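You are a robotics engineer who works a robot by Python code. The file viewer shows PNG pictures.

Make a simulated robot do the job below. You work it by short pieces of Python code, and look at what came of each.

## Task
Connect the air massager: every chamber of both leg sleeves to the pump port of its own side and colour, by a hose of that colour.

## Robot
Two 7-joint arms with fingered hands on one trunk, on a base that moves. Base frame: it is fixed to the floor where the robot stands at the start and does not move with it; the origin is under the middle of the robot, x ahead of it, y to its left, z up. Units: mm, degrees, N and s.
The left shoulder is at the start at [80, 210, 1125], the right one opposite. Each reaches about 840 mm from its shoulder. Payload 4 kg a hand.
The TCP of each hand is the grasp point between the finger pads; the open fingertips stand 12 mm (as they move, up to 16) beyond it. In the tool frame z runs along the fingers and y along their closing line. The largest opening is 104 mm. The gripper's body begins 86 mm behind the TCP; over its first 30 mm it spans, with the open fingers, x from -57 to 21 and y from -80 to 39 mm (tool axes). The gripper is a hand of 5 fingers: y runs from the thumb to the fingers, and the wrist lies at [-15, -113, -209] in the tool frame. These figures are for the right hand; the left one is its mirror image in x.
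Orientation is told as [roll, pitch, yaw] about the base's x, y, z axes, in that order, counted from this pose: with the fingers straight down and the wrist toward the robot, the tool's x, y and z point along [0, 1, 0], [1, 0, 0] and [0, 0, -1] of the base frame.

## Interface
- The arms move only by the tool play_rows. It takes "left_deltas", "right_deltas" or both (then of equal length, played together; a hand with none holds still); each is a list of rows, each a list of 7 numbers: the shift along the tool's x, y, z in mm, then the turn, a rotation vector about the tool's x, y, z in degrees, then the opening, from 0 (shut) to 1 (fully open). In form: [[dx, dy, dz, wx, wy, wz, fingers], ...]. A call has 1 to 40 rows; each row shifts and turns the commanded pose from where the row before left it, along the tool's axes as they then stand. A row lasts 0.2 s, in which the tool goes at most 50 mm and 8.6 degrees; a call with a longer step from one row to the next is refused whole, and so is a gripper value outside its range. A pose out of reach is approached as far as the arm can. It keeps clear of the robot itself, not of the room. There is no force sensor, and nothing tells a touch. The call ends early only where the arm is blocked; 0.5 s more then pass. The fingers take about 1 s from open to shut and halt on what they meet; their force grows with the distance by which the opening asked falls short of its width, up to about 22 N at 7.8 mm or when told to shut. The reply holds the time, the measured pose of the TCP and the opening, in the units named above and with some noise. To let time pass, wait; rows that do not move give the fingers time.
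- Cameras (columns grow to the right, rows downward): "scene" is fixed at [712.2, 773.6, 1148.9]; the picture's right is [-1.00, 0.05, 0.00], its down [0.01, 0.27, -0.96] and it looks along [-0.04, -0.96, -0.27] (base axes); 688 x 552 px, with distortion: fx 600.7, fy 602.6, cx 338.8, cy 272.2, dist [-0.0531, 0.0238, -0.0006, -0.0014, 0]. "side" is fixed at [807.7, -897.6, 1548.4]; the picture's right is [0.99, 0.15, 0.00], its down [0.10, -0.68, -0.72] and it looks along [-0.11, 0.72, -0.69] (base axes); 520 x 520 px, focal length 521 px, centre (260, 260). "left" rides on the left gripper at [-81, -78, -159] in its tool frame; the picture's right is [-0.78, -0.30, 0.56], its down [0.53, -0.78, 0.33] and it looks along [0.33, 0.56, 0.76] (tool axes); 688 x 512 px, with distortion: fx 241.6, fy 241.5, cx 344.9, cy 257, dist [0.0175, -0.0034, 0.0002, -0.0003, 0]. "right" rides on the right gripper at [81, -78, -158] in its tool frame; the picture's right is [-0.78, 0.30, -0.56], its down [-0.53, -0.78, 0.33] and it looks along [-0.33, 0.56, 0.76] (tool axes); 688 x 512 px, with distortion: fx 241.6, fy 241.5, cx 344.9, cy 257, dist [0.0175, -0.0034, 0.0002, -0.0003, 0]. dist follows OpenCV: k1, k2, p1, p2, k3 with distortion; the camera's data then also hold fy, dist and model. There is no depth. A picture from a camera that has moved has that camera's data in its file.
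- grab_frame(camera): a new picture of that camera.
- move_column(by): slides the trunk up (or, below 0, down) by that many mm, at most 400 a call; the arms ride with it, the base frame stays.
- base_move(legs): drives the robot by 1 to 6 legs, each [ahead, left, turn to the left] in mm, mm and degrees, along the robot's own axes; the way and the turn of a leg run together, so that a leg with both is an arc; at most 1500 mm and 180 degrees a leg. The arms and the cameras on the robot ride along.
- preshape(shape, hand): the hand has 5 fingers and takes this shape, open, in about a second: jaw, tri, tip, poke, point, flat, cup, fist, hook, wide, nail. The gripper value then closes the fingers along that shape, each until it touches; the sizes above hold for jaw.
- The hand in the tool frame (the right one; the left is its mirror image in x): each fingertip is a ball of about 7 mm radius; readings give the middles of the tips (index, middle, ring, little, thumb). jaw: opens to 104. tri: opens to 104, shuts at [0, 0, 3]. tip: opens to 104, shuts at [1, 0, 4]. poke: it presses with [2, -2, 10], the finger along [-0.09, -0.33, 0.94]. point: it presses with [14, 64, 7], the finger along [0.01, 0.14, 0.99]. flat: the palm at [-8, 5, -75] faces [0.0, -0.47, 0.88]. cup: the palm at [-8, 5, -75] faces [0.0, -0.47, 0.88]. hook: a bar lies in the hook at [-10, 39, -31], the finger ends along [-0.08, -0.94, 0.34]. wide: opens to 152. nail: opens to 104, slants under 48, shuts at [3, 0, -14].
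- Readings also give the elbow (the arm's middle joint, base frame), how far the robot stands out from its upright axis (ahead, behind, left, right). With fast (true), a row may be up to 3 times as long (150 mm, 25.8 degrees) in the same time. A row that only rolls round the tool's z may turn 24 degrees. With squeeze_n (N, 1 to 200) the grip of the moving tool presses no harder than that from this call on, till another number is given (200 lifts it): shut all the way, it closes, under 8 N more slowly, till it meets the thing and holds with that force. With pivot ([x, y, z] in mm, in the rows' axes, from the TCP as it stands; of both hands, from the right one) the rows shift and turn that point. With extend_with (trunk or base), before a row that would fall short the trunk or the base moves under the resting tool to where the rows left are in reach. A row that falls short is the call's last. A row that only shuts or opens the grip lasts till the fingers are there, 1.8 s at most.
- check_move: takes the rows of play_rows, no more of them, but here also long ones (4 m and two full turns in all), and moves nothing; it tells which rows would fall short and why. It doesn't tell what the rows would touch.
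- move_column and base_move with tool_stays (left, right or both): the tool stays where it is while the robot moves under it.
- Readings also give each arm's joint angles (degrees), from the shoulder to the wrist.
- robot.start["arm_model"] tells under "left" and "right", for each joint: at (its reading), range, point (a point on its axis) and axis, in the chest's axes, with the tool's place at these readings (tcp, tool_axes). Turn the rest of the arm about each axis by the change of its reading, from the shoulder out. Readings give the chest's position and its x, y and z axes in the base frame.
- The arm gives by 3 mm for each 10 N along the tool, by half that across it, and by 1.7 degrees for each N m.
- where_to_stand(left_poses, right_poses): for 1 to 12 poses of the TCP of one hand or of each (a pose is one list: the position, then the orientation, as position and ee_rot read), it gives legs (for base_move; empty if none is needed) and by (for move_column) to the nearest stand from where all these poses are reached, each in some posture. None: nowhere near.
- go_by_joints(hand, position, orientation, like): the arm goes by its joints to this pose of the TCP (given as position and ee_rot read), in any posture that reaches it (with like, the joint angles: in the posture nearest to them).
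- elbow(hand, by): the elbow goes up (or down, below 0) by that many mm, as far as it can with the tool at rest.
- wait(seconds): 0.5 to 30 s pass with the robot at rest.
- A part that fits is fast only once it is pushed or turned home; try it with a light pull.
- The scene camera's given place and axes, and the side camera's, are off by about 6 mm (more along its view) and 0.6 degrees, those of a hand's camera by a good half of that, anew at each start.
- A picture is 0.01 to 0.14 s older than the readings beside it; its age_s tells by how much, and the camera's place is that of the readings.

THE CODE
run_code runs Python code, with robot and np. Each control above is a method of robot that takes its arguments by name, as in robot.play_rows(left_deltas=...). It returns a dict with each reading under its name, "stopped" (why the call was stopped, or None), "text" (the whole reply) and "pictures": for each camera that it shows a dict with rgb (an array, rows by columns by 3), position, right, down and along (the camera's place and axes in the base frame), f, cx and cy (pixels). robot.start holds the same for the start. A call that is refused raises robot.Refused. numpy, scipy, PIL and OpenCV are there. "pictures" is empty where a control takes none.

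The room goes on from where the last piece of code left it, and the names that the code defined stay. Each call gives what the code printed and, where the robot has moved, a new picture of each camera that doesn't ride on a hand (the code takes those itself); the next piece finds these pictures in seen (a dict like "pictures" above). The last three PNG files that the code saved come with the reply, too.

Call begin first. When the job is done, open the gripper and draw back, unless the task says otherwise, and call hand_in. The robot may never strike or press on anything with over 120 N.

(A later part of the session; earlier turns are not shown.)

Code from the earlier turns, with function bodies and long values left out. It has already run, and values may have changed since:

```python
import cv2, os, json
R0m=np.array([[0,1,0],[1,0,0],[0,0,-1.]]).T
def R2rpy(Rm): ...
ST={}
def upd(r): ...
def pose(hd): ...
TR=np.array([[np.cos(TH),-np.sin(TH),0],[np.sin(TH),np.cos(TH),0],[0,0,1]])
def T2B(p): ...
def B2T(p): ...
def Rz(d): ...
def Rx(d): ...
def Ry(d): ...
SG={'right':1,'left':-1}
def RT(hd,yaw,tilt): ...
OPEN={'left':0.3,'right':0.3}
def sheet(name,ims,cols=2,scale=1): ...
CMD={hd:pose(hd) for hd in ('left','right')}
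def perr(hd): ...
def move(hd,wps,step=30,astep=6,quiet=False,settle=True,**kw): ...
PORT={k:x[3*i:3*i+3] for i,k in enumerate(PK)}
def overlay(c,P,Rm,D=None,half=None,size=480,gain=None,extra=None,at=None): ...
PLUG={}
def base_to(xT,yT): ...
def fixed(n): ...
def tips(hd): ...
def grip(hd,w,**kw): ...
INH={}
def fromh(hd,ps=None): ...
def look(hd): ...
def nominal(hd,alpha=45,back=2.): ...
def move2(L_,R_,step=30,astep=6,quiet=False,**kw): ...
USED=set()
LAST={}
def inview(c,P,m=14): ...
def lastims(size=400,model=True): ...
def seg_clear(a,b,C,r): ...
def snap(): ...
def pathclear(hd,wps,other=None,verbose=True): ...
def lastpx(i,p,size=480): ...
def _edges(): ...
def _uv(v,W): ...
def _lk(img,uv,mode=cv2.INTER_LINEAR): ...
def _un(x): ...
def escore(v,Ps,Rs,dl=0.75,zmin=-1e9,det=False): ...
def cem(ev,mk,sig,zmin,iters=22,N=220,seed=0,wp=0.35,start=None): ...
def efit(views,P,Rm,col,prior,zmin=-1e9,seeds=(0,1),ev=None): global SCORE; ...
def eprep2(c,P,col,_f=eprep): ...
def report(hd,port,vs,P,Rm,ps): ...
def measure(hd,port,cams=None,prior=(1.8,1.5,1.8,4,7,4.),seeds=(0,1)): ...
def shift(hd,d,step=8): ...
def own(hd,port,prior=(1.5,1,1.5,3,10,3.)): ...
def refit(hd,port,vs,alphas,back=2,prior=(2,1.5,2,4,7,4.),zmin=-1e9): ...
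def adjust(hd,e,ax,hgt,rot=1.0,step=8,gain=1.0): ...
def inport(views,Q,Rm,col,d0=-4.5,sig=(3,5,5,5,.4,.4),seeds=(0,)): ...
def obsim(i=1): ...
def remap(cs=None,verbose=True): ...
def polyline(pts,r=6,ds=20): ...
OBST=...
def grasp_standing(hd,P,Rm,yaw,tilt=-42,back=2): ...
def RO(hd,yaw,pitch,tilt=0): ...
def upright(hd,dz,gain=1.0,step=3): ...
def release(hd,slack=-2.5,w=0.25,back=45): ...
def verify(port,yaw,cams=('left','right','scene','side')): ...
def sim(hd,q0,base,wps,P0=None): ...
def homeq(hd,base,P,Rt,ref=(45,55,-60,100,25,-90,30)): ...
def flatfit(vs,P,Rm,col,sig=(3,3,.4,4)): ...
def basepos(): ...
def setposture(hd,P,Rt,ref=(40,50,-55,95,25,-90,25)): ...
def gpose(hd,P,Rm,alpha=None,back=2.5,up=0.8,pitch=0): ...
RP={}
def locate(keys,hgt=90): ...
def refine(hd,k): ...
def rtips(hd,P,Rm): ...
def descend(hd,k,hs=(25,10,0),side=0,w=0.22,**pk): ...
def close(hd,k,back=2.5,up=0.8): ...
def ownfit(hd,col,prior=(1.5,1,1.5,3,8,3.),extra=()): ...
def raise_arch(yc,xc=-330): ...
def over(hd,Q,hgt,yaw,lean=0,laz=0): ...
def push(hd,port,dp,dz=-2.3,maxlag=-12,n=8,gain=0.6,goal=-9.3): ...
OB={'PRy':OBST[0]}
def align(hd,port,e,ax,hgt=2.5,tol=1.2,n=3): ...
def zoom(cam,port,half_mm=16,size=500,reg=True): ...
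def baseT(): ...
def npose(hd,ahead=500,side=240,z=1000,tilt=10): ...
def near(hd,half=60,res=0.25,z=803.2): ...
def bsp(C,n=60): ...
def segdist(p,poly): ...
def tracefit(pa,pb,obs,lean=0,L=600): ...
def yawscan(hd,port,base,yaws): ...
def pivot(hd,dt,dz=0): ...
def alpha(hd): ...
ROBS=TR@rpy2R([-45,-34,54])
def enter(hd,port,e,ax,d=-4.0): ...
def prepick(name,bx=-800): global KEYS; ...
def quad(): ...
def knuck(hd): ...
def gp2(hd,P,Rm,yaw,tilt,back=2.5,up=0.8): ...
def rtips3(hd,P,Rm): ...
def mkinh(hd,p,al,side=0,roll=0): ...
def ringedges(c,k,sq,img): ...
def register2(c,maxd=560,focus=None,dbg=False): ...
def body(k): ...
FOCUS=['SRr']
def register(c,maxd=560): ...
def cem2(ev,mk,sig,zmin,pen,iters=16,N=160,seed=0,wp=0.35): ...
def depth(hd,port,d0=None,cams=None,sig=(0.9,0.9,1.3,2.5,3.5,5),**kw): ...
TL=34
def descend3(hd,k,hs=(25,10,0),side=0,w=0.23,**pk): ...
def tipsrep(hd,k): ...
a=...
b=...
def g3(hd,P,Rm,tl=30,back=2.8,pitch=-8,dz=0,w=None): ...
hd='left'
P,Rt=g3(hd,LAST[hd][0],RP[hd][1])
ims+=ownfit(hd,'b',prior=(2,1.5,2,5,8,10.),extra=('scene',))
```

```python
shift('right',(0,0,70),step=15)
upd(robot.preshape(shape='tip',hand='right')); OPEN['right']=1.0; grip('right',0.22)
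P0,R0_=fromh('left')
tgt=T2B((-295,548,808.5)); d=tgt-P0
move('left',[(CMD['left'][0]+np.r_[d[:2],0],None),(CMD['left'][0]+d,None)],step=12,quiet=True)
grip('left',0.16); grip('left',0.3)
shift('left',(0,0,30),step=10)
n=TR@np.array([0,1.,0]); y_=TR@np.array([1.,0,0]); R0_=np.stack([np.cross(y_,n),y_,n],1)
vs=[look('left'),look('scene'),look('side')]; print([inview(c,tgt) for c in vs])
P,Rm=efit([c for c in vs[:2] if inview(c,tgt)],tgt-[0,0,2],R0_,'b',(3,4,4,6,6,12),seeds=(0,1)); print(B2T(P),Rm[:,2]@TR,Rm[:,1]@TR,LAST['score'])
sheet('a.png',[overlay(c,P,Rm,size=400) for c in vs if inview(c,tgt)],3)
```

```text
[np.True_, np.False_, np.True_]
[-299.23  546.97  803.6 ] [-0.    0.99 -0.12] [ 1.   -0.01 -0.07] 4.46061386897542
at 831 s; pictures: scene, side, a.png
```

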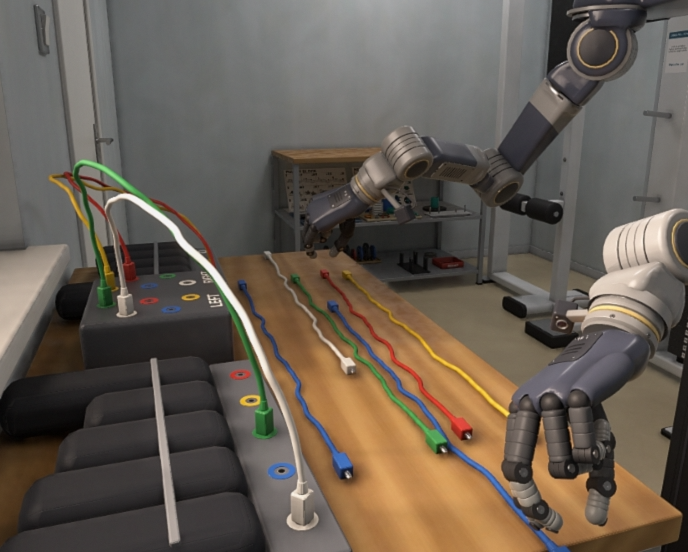

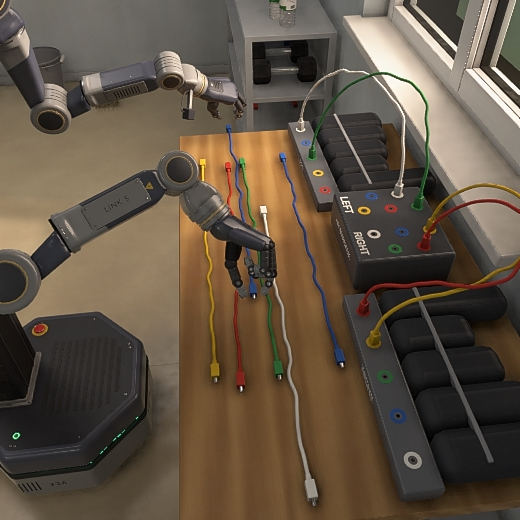

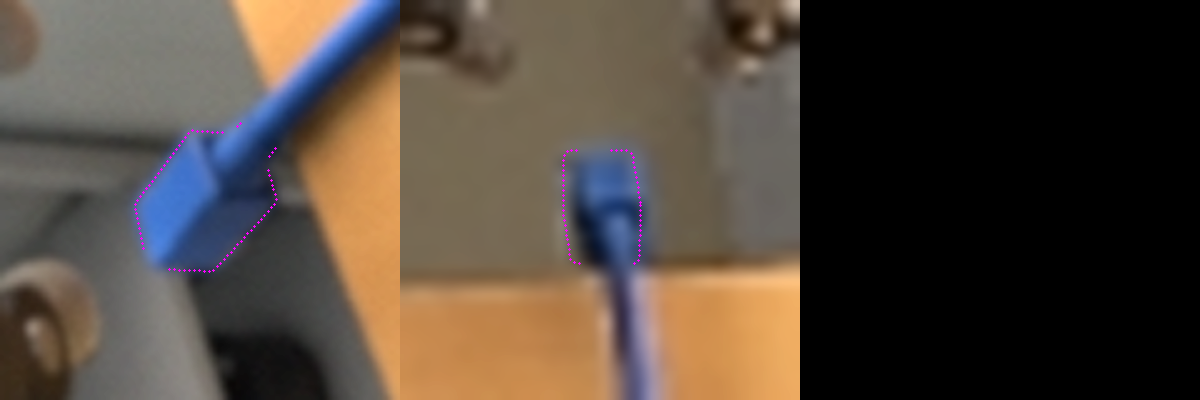

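```python
v1=look('left')
move('left',[(P+[0,0,55],RT('left',0,-12))],step=25,astep=7,quiet=True)
v2=look('left')
P,Rm=efit([v1,v2],P,Rm,'b',(3,3,5,4,4,8),seeds=(0,1)); print(B2T(P),Rm[:,2]@TR,Rm[:,1]@TR,LAST['score'])
ims=[overlay(c,P,Rm,size=400) for c in (v1,v2)]
def gair(hd,P,Rm,al=45,back=2.5,up=1.0):
    n=Rm[:,2]; y=np.cross([0,0,1.],n)*SG[hd]; y/=np.linalg.norm(y); Rp=np.stack([np.cross(y,n),y,n],1)
    Rt=Rp@mkinh(hd,(0,0,0),al)[1].T; u=np.cross(n,y); u*=np.sign(u[2])
    return P-back*n+up*u-3.0*Rt[:,2],Rt
Pg,Rt=gair('left',P,Rm); print(B2T(Pg),R2rpy(TR.T@Rt)); RP['left']=(P,Rm)
OPEN['left']=0.26
move('left',[(Pg+[0,0,25],Rt)],step=20,astep=7,quiet=True)
for hgt in (8,0):
    c=look('left'); P1,R1=efit([c],*RP['left'],'b',(1.2,1.2,0.8,1,1,2),seeds=(0,)); Pg,_=gair('left',P1,Rm)
    shift('left',Pg+[0,0,hgt]-pose('left')[0],step=8)
c=look('left'); P1,R1=efit([c],*RP['left'],'b',(1.2,1.2,0.8,1,1,2),seeds=(0,)); LAST['left']=(P1,R1)
print(B2T(P1),rtips3('left',P1,R1).round(1).tolist(),'%.0f'%LAST['score'],perr('left')[0])
sheet('a.png',ims+[overlay(c,P1,R1,size=400,half=45,extra=list(tips('left')[[0,1,4]])),overlay(look('side'),P1,R1,size=400)],4)
```

```text
[-297.07  549.8   801.22] [-0.04  0.99 -0.12] [1.   0.04 0.03] 11.763384841544624
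[-296.9   545.61  804.89] [37.92  0.    2.31]
[-298.08  550.62  802.52] [[-6.6, 20.9, -6.1, 797.4], [4.9, 19.5, 6.9, 808.7], [-1.9, -22.1, 1.7, 804.4]] 1 [ 1.51 -2.07 -0.05]
at 837 s; pictures: scene, side, a.png
```

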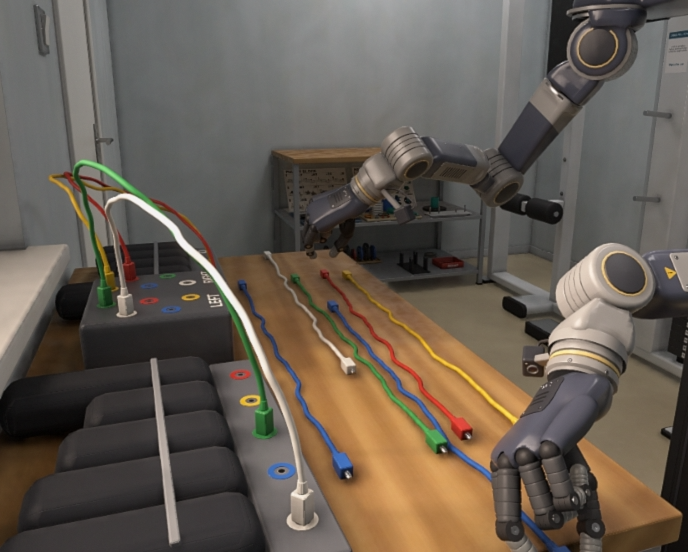

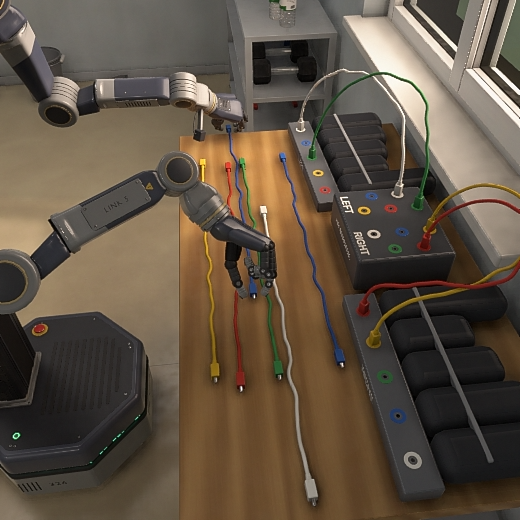

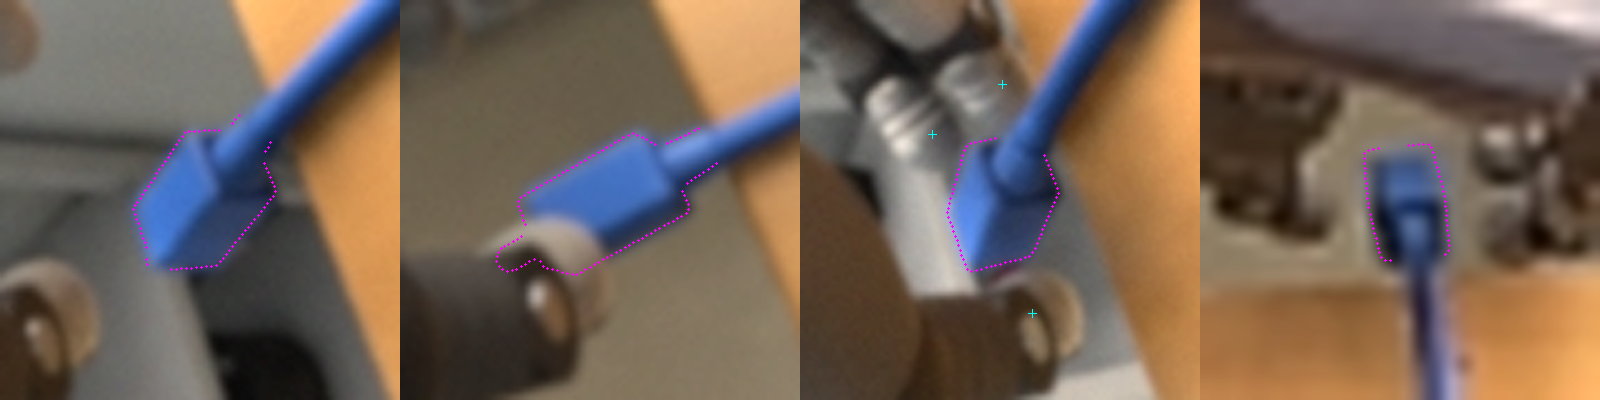

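```python
shift('left',-1.8*R1[:,2]+1.0*pose('left')[1][:,1],step=3)
grip('left',0.0); print(ST['left_fingertips'])
shift('left',TR@np.array([0,0,22]),step=8); print(ST['left_fingertips'])
INH['left']=mkinh('left',(1.5,0,5.5),46)
ims=ownfit('left','b',prior=(2,1.5,2,4,8,8.),extra=('scene',))
# other end moved with the hose
Pold,Rold=PLUG['b2R']; PLUG['b2R']=(T2B((-294,-83,807)),Rold)
ims+=locate({'right':'b2R'})+[near('right')]
sheet('a.png',ims,4)
```

```text
[[-9.6, 11.7, 4.5], [10.8, 9.9, 2.6], [25.3, -7.8, -60.0], [36.1, -7.1, -65.9], [-0.3, -11.6, 1.6]]
[[-9.6, 11.7, 4.5], [8.6, 11.2, 4.5], [24.7, -4.9, -65.0], [36.7, -5.6, -70.6], [0.4, -11.0, 2.9]]
left inh [ 0.4 -0.1  6.7] al 55 side -2 lean [  4. -73.] sc 3 w 7.0
right T [-291.7   -82.58  900.  ] rpy [-25.2   0.   14.4] w 23.6 q [ 39.  42. -68.  90.   0. -84.  24.] elb [-631. -182. 1007.]
  err [-3.11  2.87  0.97] [0.19 0.05 0.04]
b2R [-293.4  -84.1  807. ] moved [ 0.6 -1.1 -0. ] dir -89.6 sc 8
at 842 s; pictures: scene, side, a.png
```

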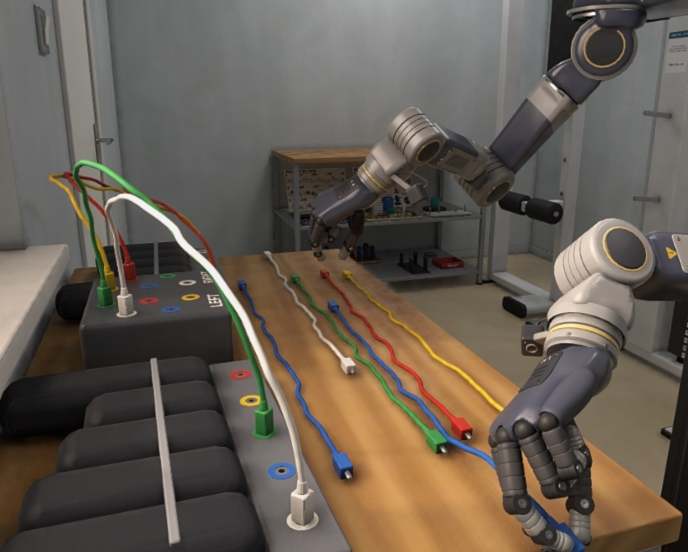

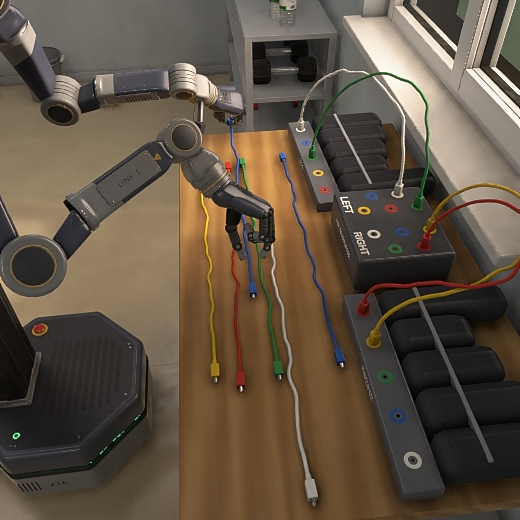

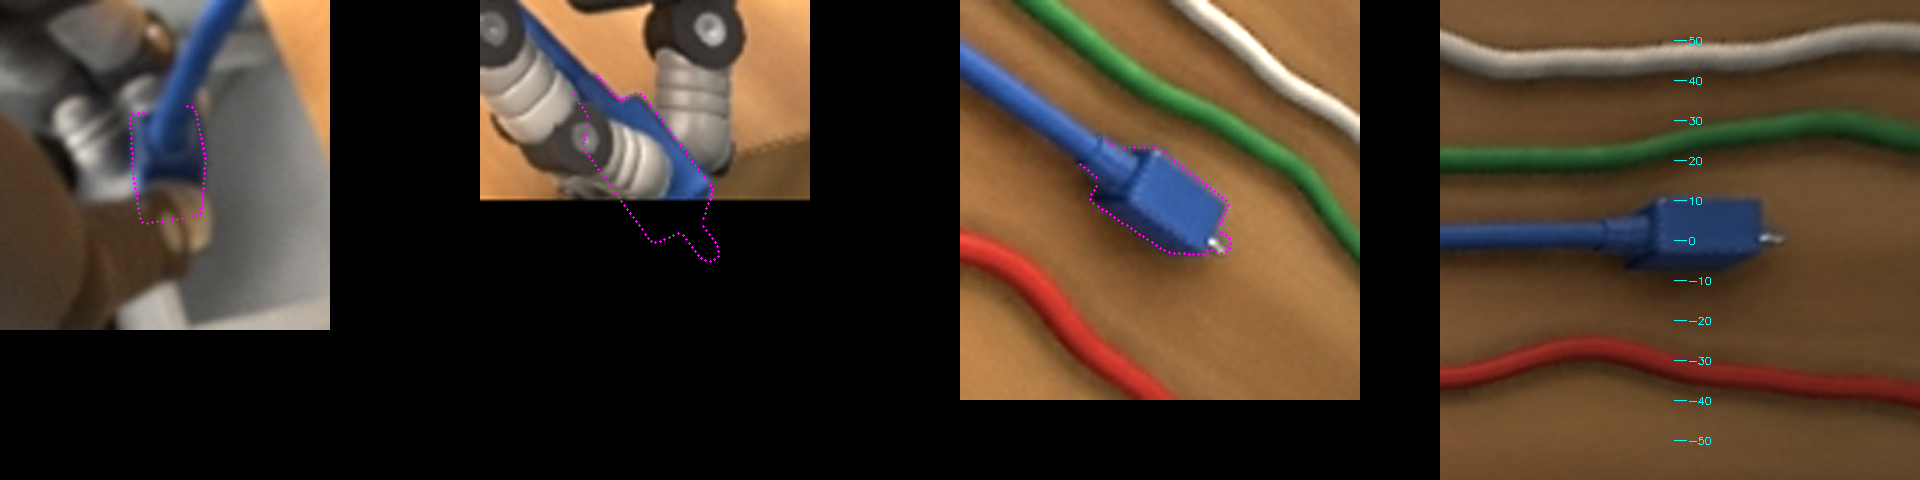

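```python
ims=[descend('right','b2R',side=-2,w=0.21)]
sheet('a.png',ims+[overlay(look('side'),*LAST['right'],size=400)],2)
```

```text
b2R tips (along,side,up) [[-4.3, 18.3, 2.5], [-5.5, -18.3, 3.3]] sc -1 q [ 26.  38. -80.  68. -22. -84.  36.]
at 846 s; pictures: scene, side, a.png
```

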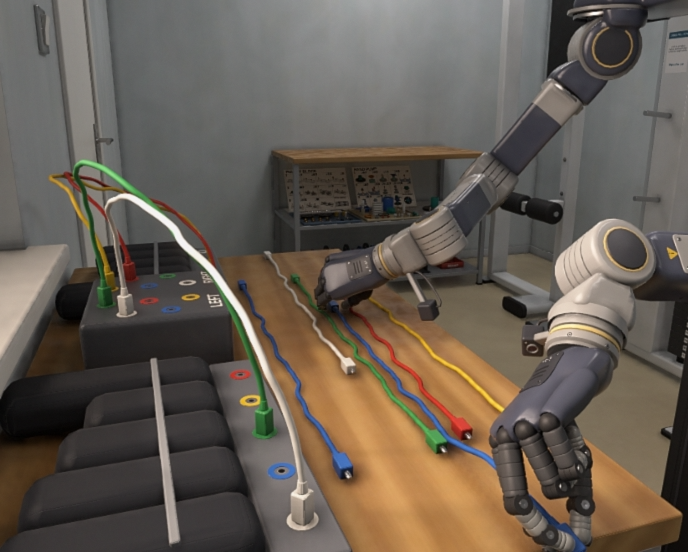

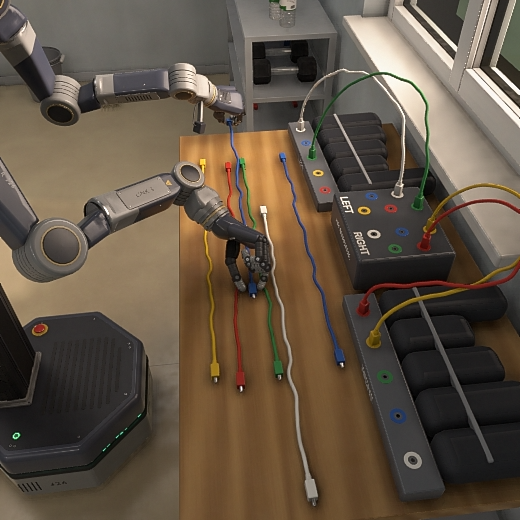

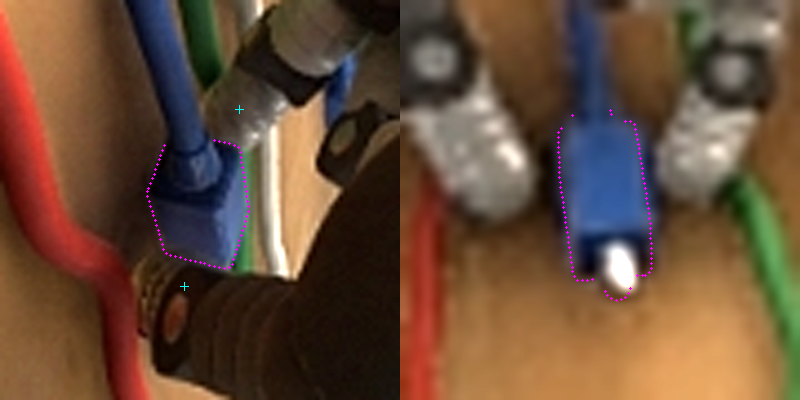

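```python
grip('right',0.17); shift('right',-1.0*pose('right')[1][:,1]+np.array([0,0,-1.5]),step=3)
c,P2,R2=refine('right','b2R'); LAST['right']=(P2,R2); print(rtips('right',P2,R2).round(1),perr('right')[0])
close('right','b2R',up=0.3)
ims=ownfit('right','b',extra=('side',))
sheet('a.png',ims,2)
```

```text
[[ -5.1  13.    0.5]
 [ -5.6 -12.9   1.7]] [-2.38  0.51 -2.73]
b2R w 13.0 [2.0, 12.0, 3.4] [0.0, -12.3, 1.7]
right inh [-0.1 -1.1  4.7] al 57 side 2 lean [-2. 82.] sc 2 w 13.0
at 852 s; pictures: scene, side, a.png
```

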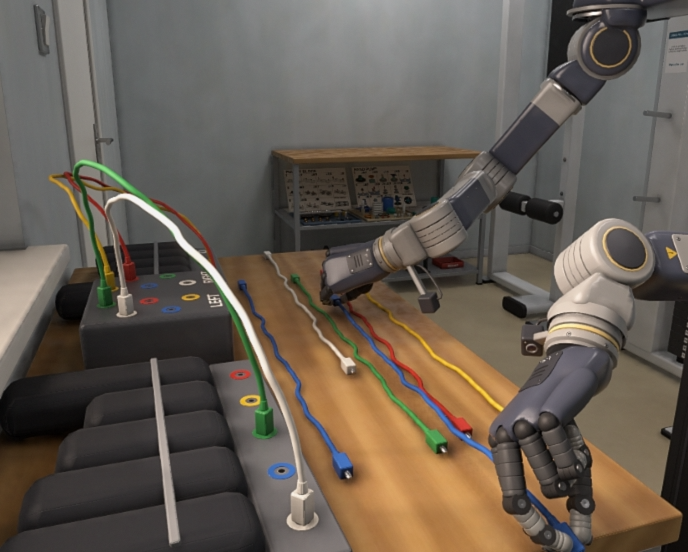

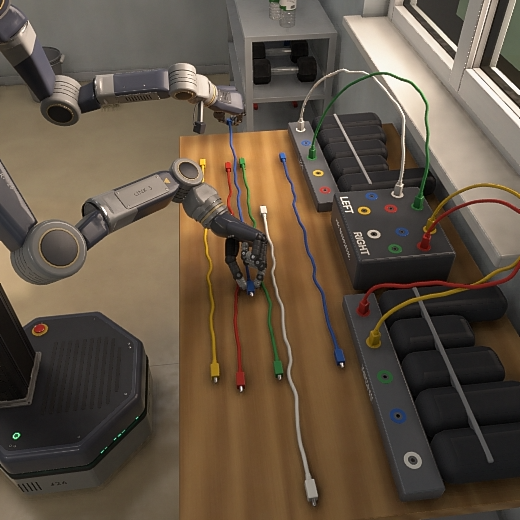

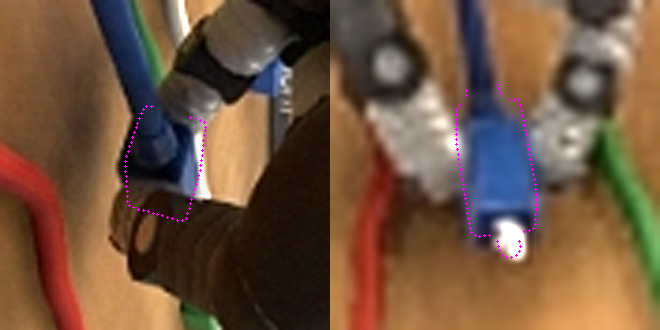

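```python
INH['right']=nominal('right',49,2.5)
qs={hd:ST[hd+'_joint angles'] for hd in CMD}
ST['right_joint angles']=[10,35,-25,70,0,-50,70]; ST['left_joint angles']=[10,25,-25,75,-20,-50,90]
yawscan('right','PLb',(-737,190),(-20,-30,-40,-50,-60,-70))
yawscan('left','SLb',(-737,190),(40,50,60,70,80))
for hd in CMD: ST[hd+'_joint angles']=qs[hd]
```

```text
PLb -20 hose 20 (PLw,0) box 8 (5) ik err 0.0 margin 56 [ 16.  42. -29.  58.  32. -44.  39.]
  PLb -30 hose 22 (PLw,0) box 8 (5) ik err 0.0 margin 61 [ 12.  38. -26.  63.  15. -45.  57.]
  PLb -40 hose 25 (PLw,0) box 8 (5) ik err 0.0 margin 63 [  6.  36. -22.  65.  -2. -48.  74.]
  PLb -50 hose 28 (PLw,0) box 8 (5) ik err 0.0 margin 63 [ -1.  36. -16.  65. -17. -52.  88.]
  PLb -60 hose 31 (PLw,0) box 8 (5) ik err 0.0 margin 57 [ -9.  37. -10.  62. -29. -58. 101.]
  PLb -70 hose 34 (PLw,0) box 8 (5) ik err 0.0 margin 52 [-16.  40.  -3.  57. -40. -63. 112.]
  SLb 40 hose -11 (PLw,7) box 1 (3) ik err 0.0 margin 69 [ 22.  21. -27.  78.   2. -46.  57.]
  SLb 50 hose -3 (PLw,4) box 7 (3) ik err 0.0 margin 65 [ 15.  20. -23.  79. -13. -50.  75.]
  SLb 60 hose 5 (PLw,4) box 13 (3) ik err 0.0 margin 59 [  7.  21. -19.  77. -25. -56.  90.]
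  SLb 70 hose 8 (PLw,3) box 19 (3) ik err 0.0 margin 52 [ -2.  23. -13.  74. -35. -63. 103.]
  SLb 80 hose 12 (PLw,3) box 21 (4) ik err 0.0 margin 45 [-11.  26.  -5.  69. -43. -70. 113.]
at 852 s; pictures: none, as the robot has not moved
```

```python
raise_arch(190,-360)
base_to(-737,190)
ims=ownfit('left','b')+ownfit('right','b')
move2(over('left',T2B((-180,410,950)),0,45),over('right',T2B((-110,50,980)),0,-40),step=20,astep=5,quiet=True)
L_=over('left',PORT['SLb']+TR@np.array([-20,0,0]),50,62); R_=over('right',PORT['PLb'],20,-50)
move2(L_,R_,step=15,astep=4,quiet=True)
FOCUS[0]='PLb'; LAST['cams']=('right','scene')
e,ax=measure('right','PLb',prior=(1.8,1.5,1.8,4,8,4.),seeds=(0,))
print([(c['hand'],c.get('reg')) for c in LAST['views']])
sheet('a.png',lastims(400)+ims,4)
```

```text
left T [-359.8   395.96 1039.3 ] rpy [-39.9   0.3  34.7] w 5.5 q [ 34.  25. -12. 113.  38. -92.  29.] elb [-695.  439.  957.]
  err [ 0.05 -0.98  0.7 ] [ 0.09 -0.3   0.  ]
right T [-359.54  -14.85 1039.  ] rpy [40.  -0.1 -5.3] w 13.1 q [ 47.  25. -38. 119.  34. -86.  44.] elb [-707. -139.  956.]
  err [-0.41 -0.26  1.  ] [ 0.01  0.1  -0.  ]
base [-734.96  190.33    0.  ] 16.2 chest z 1235.8
left inh [-0.7  0.1  8.2] al 56 side -4 lean [2. 7.] sc -1 w 5.5
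right inh [ 0.5 -0.8  6. ] al 61 side 1 lean [ -5. -10.] sc -0 w 12.7
PLb tip [-6.9 -3.8 19.7] lean [9.4 7.6] | inh [-3.2 -2.2  8. ] al 49 sc -0 sp 0.0 w 12.3 lag [ 1.2  2.2 -2.1]
[('right', (['SLr:23', 'PLb:19', 'PLw:20', 'PLg:17', 'PRy:32', 'SRy:27', 'SRg:15'], 0.28, [-1.8, 0.4, -1.0, 0.2, 0.0, 0.1])), ('scene', None)]
at 867 s; pictures: scene, side, a.png
```

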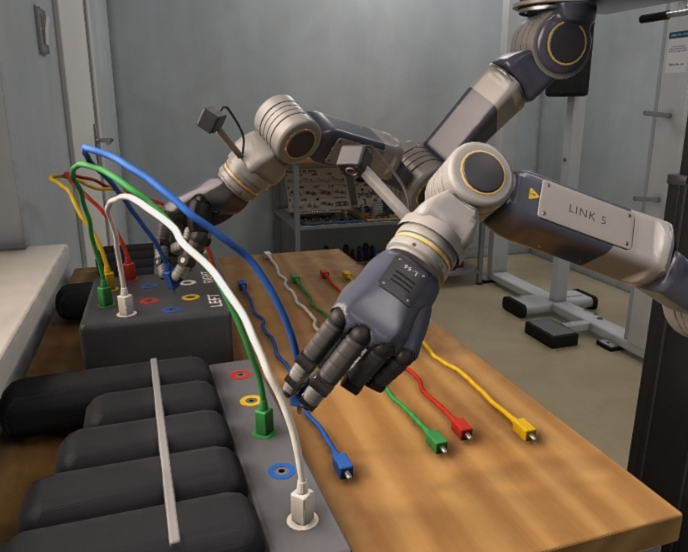

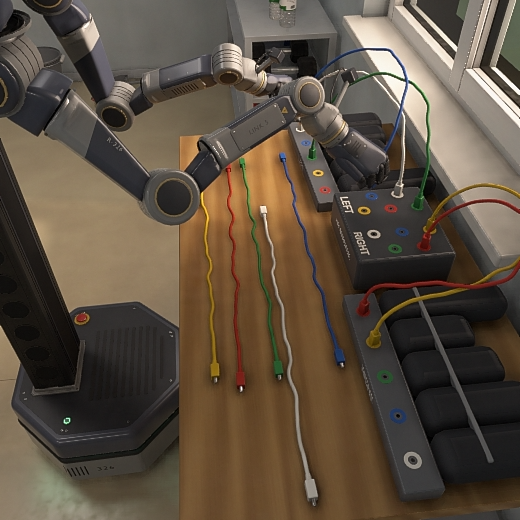

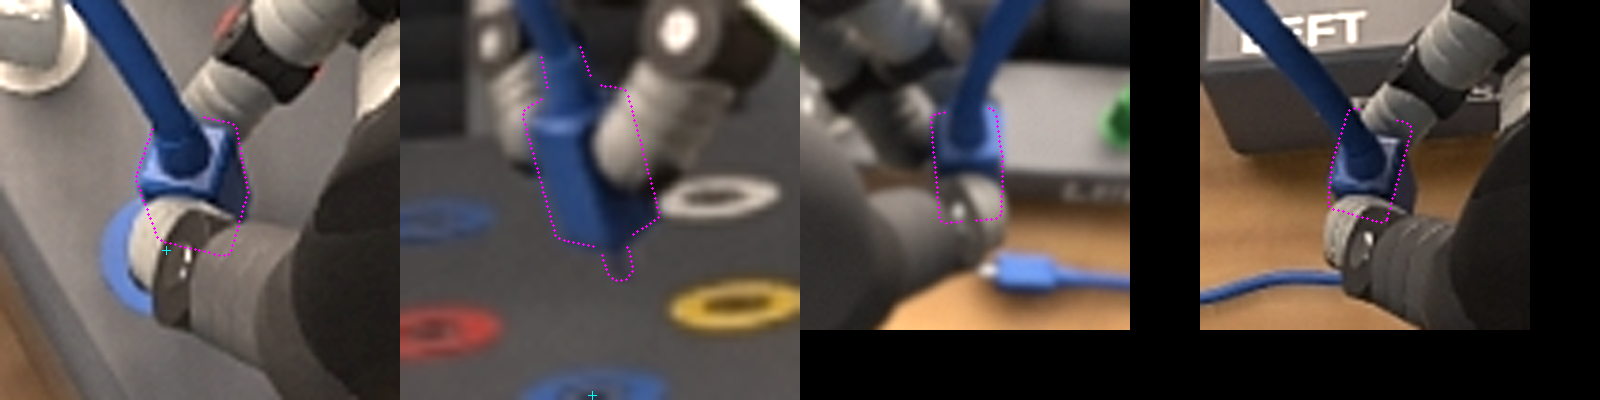

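```python
e,ax=refit('right','PLb',LAST['views'],(40,47),back=5)
adjust('right',e,ax,8,step=10); e,ax=measure('right','PLb',seeds=(0,))
e,ax=align('right','PLb',e,ax)
print([(c['hand'],c.get('reg')) for c in LAST['views']])
sheet('a.png',lastims(400)+[zoom('scene','PLb',size=400)],3)
```

```text
[(3, 47), (2, 40)]
PLb tip [-7.4 -2.7 19.5] lean [9.9 5.7] | inh [-3.3 -2.7  8.3] al 50 sc 3 sp 0.0 w 12.3 lag [ 1.2  2.2 -2.1]
PLb tip [0.2 1.  5.2] lean [ 1.1 -0.5] | inh [-2.7 -1.2  8.2] al 49 sc 8 sp 0.0 w 12.3 lag [0.2 0.9 2.1]
PLb tip [0.1 0.2 3.4] lean [-0.3 -0.1] | inh [-3.6 -2.2  7.7] al 49 sc 8 sp 0.0 w 12.3 lag [-0.   0.5  1.2]
[('right', (['SLr:24', 'PLw:15', 'PLg:16', 'PRy:26', 'PRg:17', 'PRr:15', 'SRr:25', 'SRy:23', 'SRg:25'], 0.51, [-1.4, -0.2, -1.9, 0.1, -0.1, -0.1])), ('scene', None)]
at 870 s; pictures: scene, side, a.png
```

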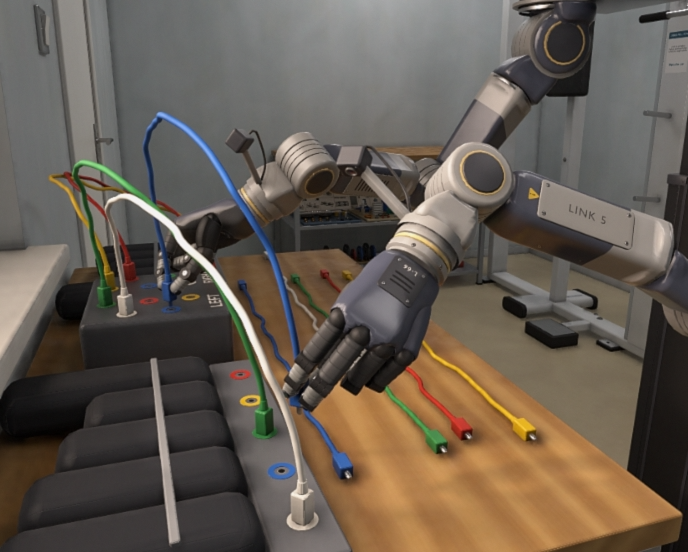

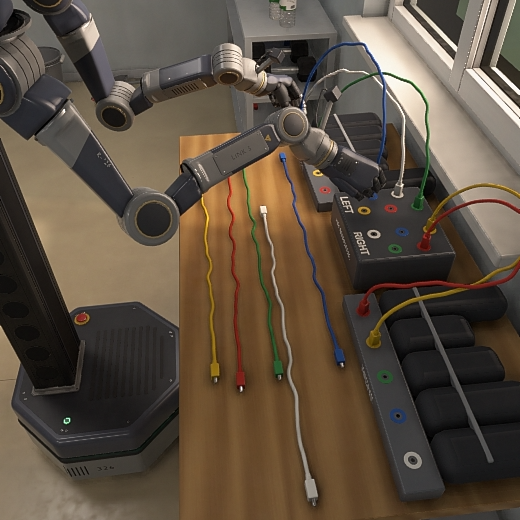

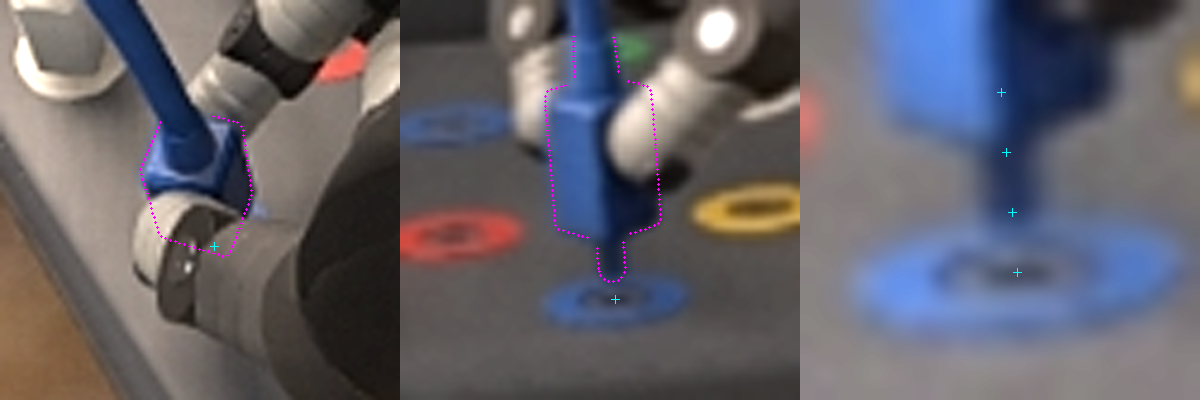

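```python
def push(hd,port,dp,dz=-2.2,maxlag=-12,n=9,gain=0.6,goal=-9.3):
    for i in range(n):
        if dp<goal: break
        lag=perr(hd)[0][2]
        if lag<maxlag: print('lag limit'); break
        upright(hd,dz if lag>-7 else dz*0.55,gain if lag>-5 else max(gain,0.8)); dp=depth(hd,port,sig=(1,1,1.8,2.5,3.5,5))
    return dp
dp=enter('right','PLb',e,ax,d=-4.5)
ims=lastims(400)+[zoom('scene','PLb',size=400)]
if dp<-1.8:
    dp=push('right','PLb',dp)
    ims+=lastims(400)+[zoom('scene','PLb',size=400)]
sheet('a.png',ims,3)
```

```text
PLb depth -3.0 lean [-1.2 -0.1] off [-0.1  0.3] sc 6 cmd z 911.8 lag [ 1.3 -0.5  0.5] inh [-1.7 -1.   7.4] al 50 knuck 17.7
PLb depth -3.1 lean [0.2 0.6] off [0.1 0.2] sc 6 cmd z 909.6 lag [-0.1 -0.1 -2. ] inh [-2.8 -1.8  7.1] al 49 knuck 18.3
PLb depth -4.7 lean [-0.7  0.4] off [0.2 0.2] sc 4 cmd z 907.4 lag [ 0.5 -2.1 -2.8] inh [-3.4 -1.8  6.5] al 50 knuck 16.7
PLb depth -4.8 lean [0.1 1. ] off [-0.1  0.2] sc 2 cmd z 905.2 lag [ 2.1 -1.1 -4.3] inh [-1.4  0.5  7.5] al 48 knuck 15.9
PLb depth -5.9 lean [ 2.1 -0.5] off [ 0.4 -0. ] sc 5 cmd z 902.9 lag [ 0.4 -1.2 -6.1] inh [-2.8 -0.7  8.7] al 48 knuck 14.6
PLb depth -10.0 lean [1.  1.7] off [0.5 0.3] sc 4 cmd z 900.7 lag [-0.2 -1.8 -6.2] inh [-3.7  0.5  8. ] al 46 knuck 11.5
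at 877 s; pictures: scene, side, a.png
```

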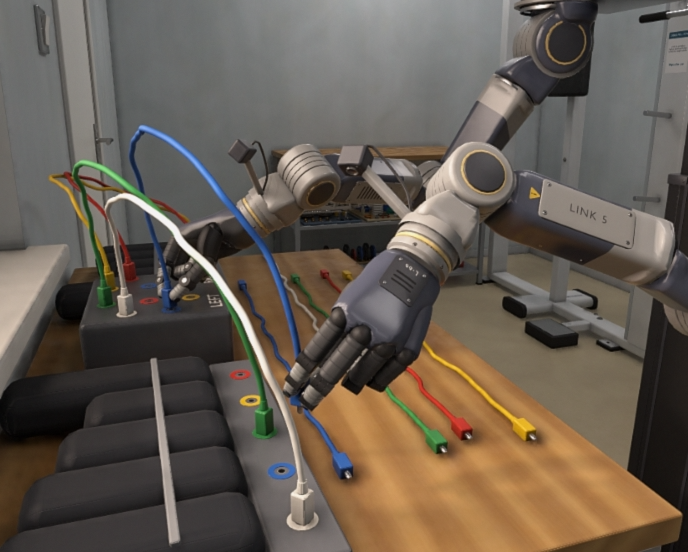

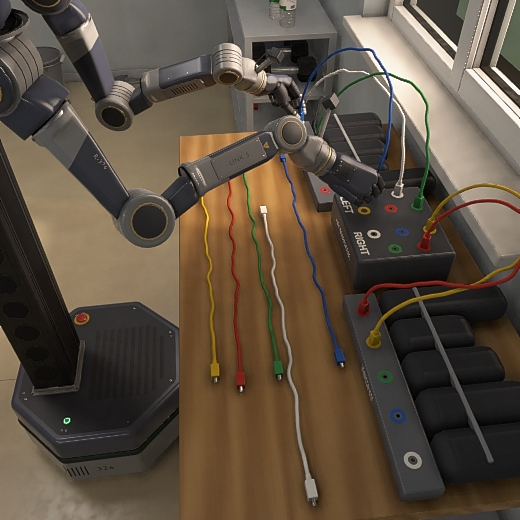

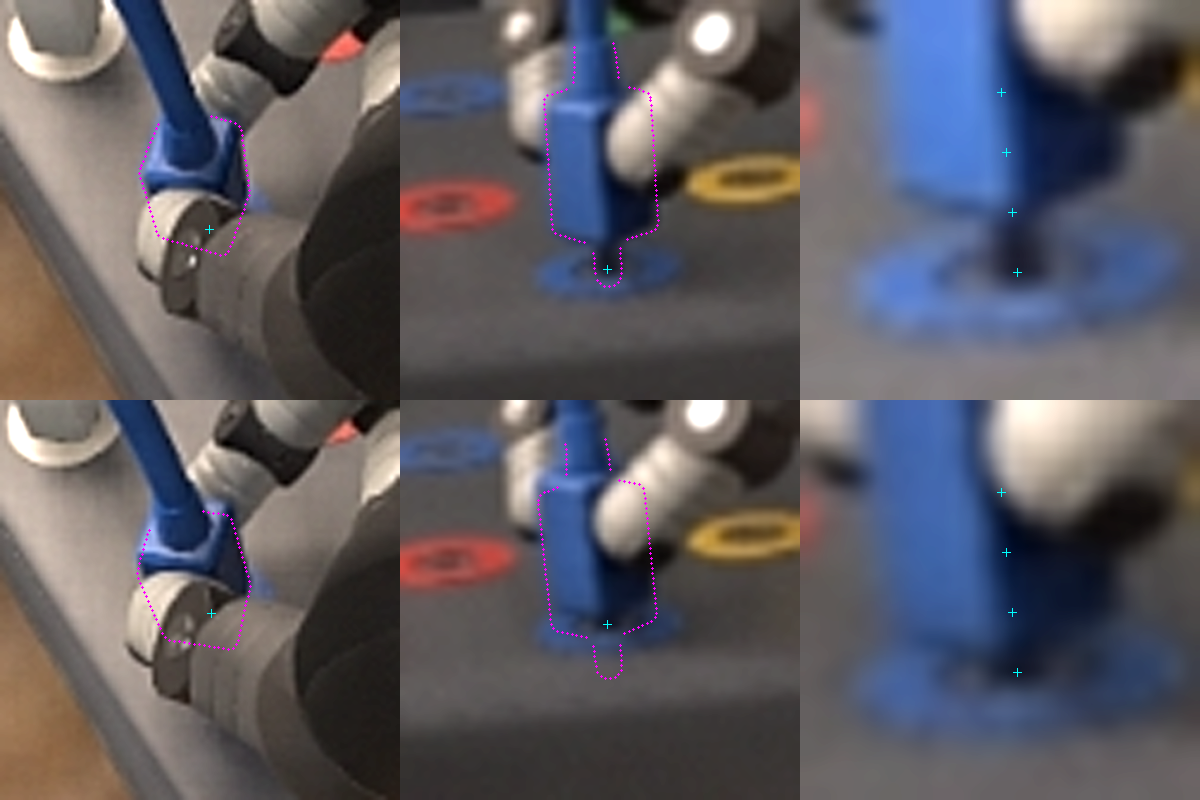

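```python
a,b=INH['right']; INH['right']=(a-3.5*b[:,2],b); LAST['dp']=-6.5
ims=[]
for i in range(2):
    upright('right',-1.8,0.5); dp=depth('right','PLb',sig=(1,1,1.0,2.5,3.5,5)); ims+=lastims(400)+[zoom('scene','PLb',size=400)]
sheet('a.png',ims,3)
```

```text
PLb depth -10.8 lean [ 0.1 -0.7] off [ 0.1 -0.5] sc 6 cmd z 898.9 lag [ 0.4 -0.2 -3.7] inh [-1.2 -0.9  6.3] al 47 knuck 6.3
PLb depth -9.9 lean [ 0.1 -0.1] off [-0.   0.3] sc 5 cmd z 897.1 lag [ 0.8 -0.8 -7.7] inh [-2.4 -1.2  6.7] al 47 knuck 8.3
at 879 s; pictures: scene, side, a.png
```

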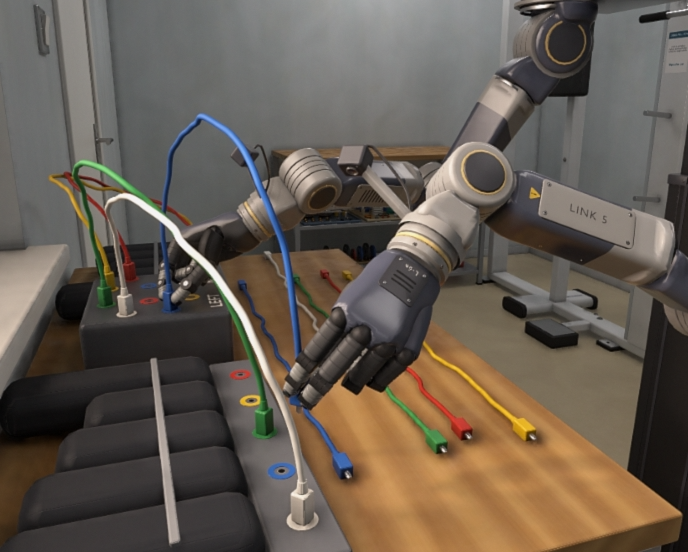

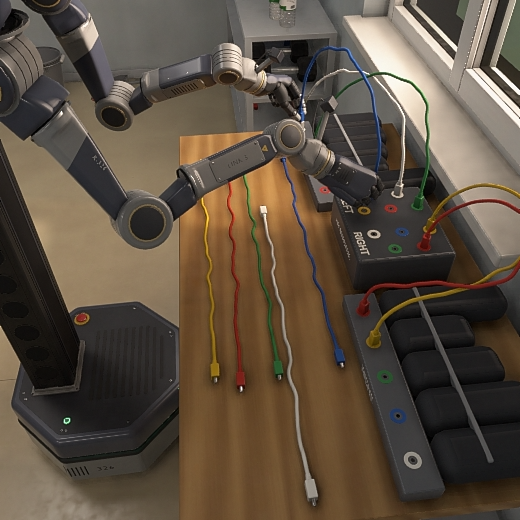

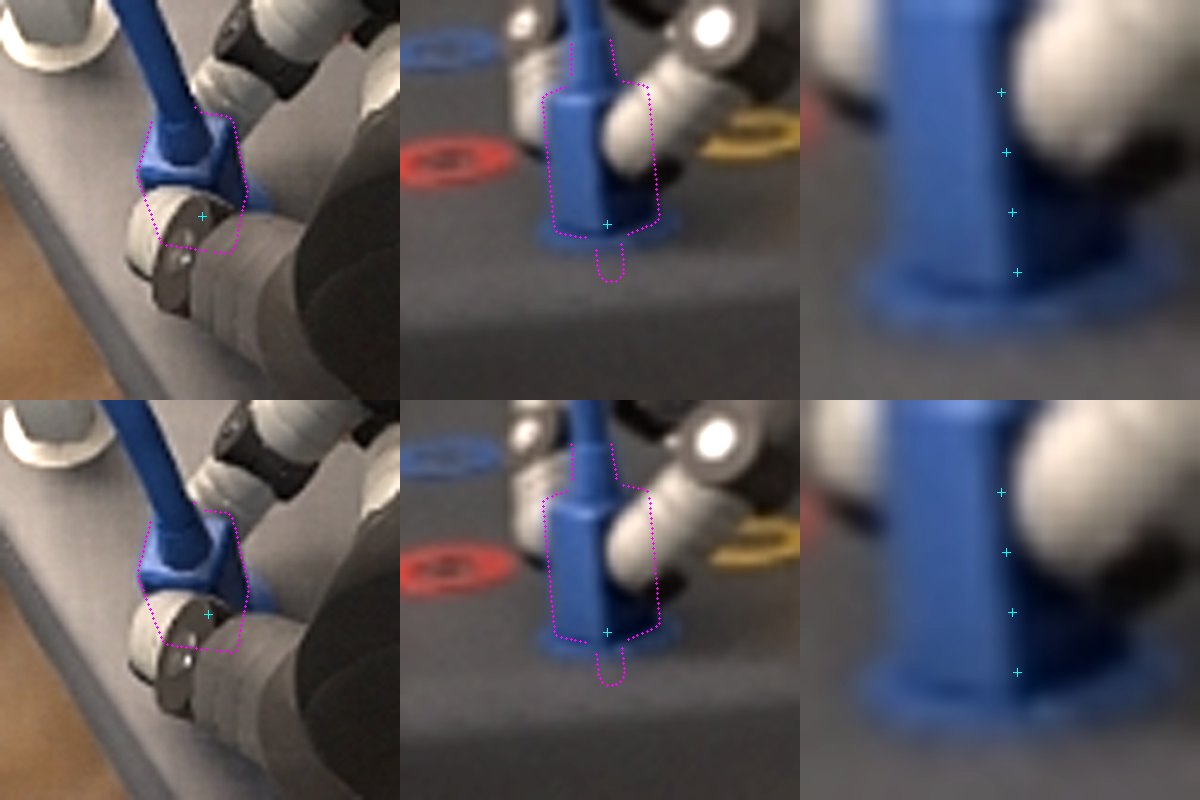

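```python
shift('right',(0,0,4),step=4)
L_=over('left',PORT['SLb']+TR@np.array([-8,0,0]),40,66,lean=9,laz=10); pathclear('left',[L_])
move('left',[L_],step=8,astep=3,quiet=True)
upd(robot.wait(seconds=1.0))
s1=look('scene')['rgb']
release('right'); USED.add('PLb')
ims=verify('PLb',-50,('right','scene','side'))
sheet('a.png',ims+[cv2.resize(s1,None,fx=0.6,fy=0.6)],4)
```

```text
clearance (-9, 3, array([-112.,  402.,  901.])) joint margin 36 q2min 26 q end [  6.  31. -22.  80. -20. -79.  88.]
PLb depth -10.2 lean [0.4 1.4] sc 13
at 887 s; pictures: scene, side, a.png
```

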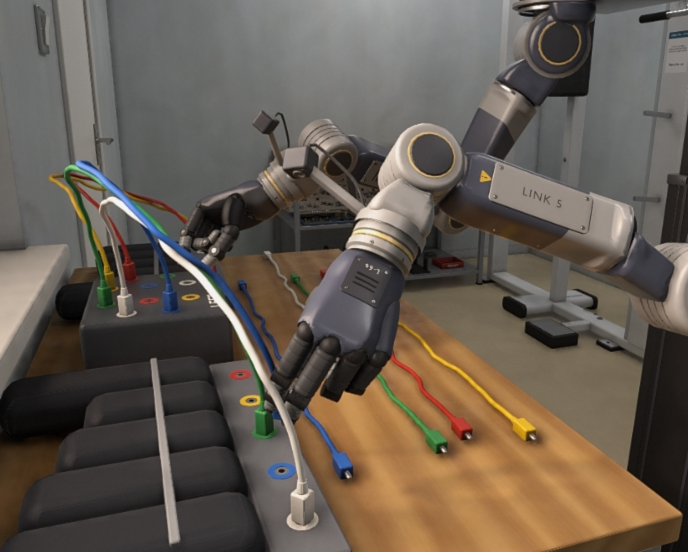

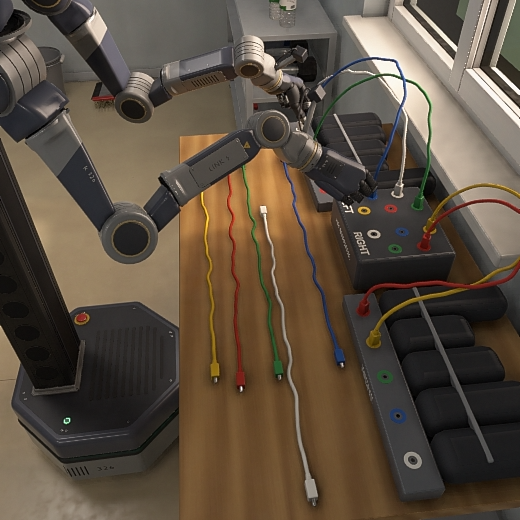

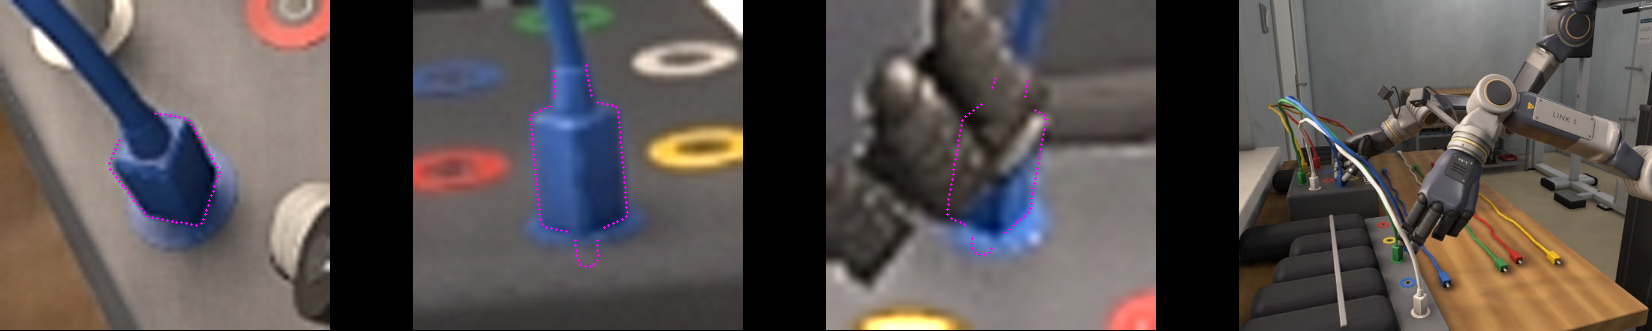

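```python
OB['PLb']=polyline([(-23,82,890),(-20,85,930),(10,120,1020),(45,200,1085),(15,290,1075),(-50,360,1000),(-100,395,900)],r=12); OBST[:]=list(OB.values())
Pob=T2B((-100,250,940))
w=[(T2B((-170,40,1000)),None),(T2B((-170,150,960)),ROBS),(Pob,ROBS)]
pathclear('right',w)
move('right',w,step=35,astep=7,quiet=True)
FOCUS[0]='SLb'; LAST['cams']=('left','right','scene')
e,ax=measure('left','SLb',prior=(1.8,1.5,1.8,4,6,8.))
print([(c['hand'],c.get('reg')) for c in LAST['views']])
sheet('a.png',lastims(400)+lastims(400,False),3)
```

```text
clearance (35, 3, array([-100.,  250.,  940.])) joint margin 36 q2min 8 q end [  6.  30. -56.  76. -45. -32.  34.]
SLb tip [-7.4 -0.6 44.4] lean [11.7 -2.3] | inh [-4.1  0.   4.1] al 52 sc -7 sp 0.2 w 5.5 lag [0.8 2.3 0.6]
[('left', (['SLb:25', 'SLg:20', 'SLy:27'], 0.45, [0.4, -0.2, 0.9, 0.2, 0.1, 0.3])), ('right', (['SLw:19', 'SLb:30', 'SLg:24', 'SLy:31', 'SLr:28'], 0.5, [0.4, -1.1, 0.1, -0.2, 0.3, -0.1])), ('scene', None)]
at 893 s; pictures: scene, side, a.png
```

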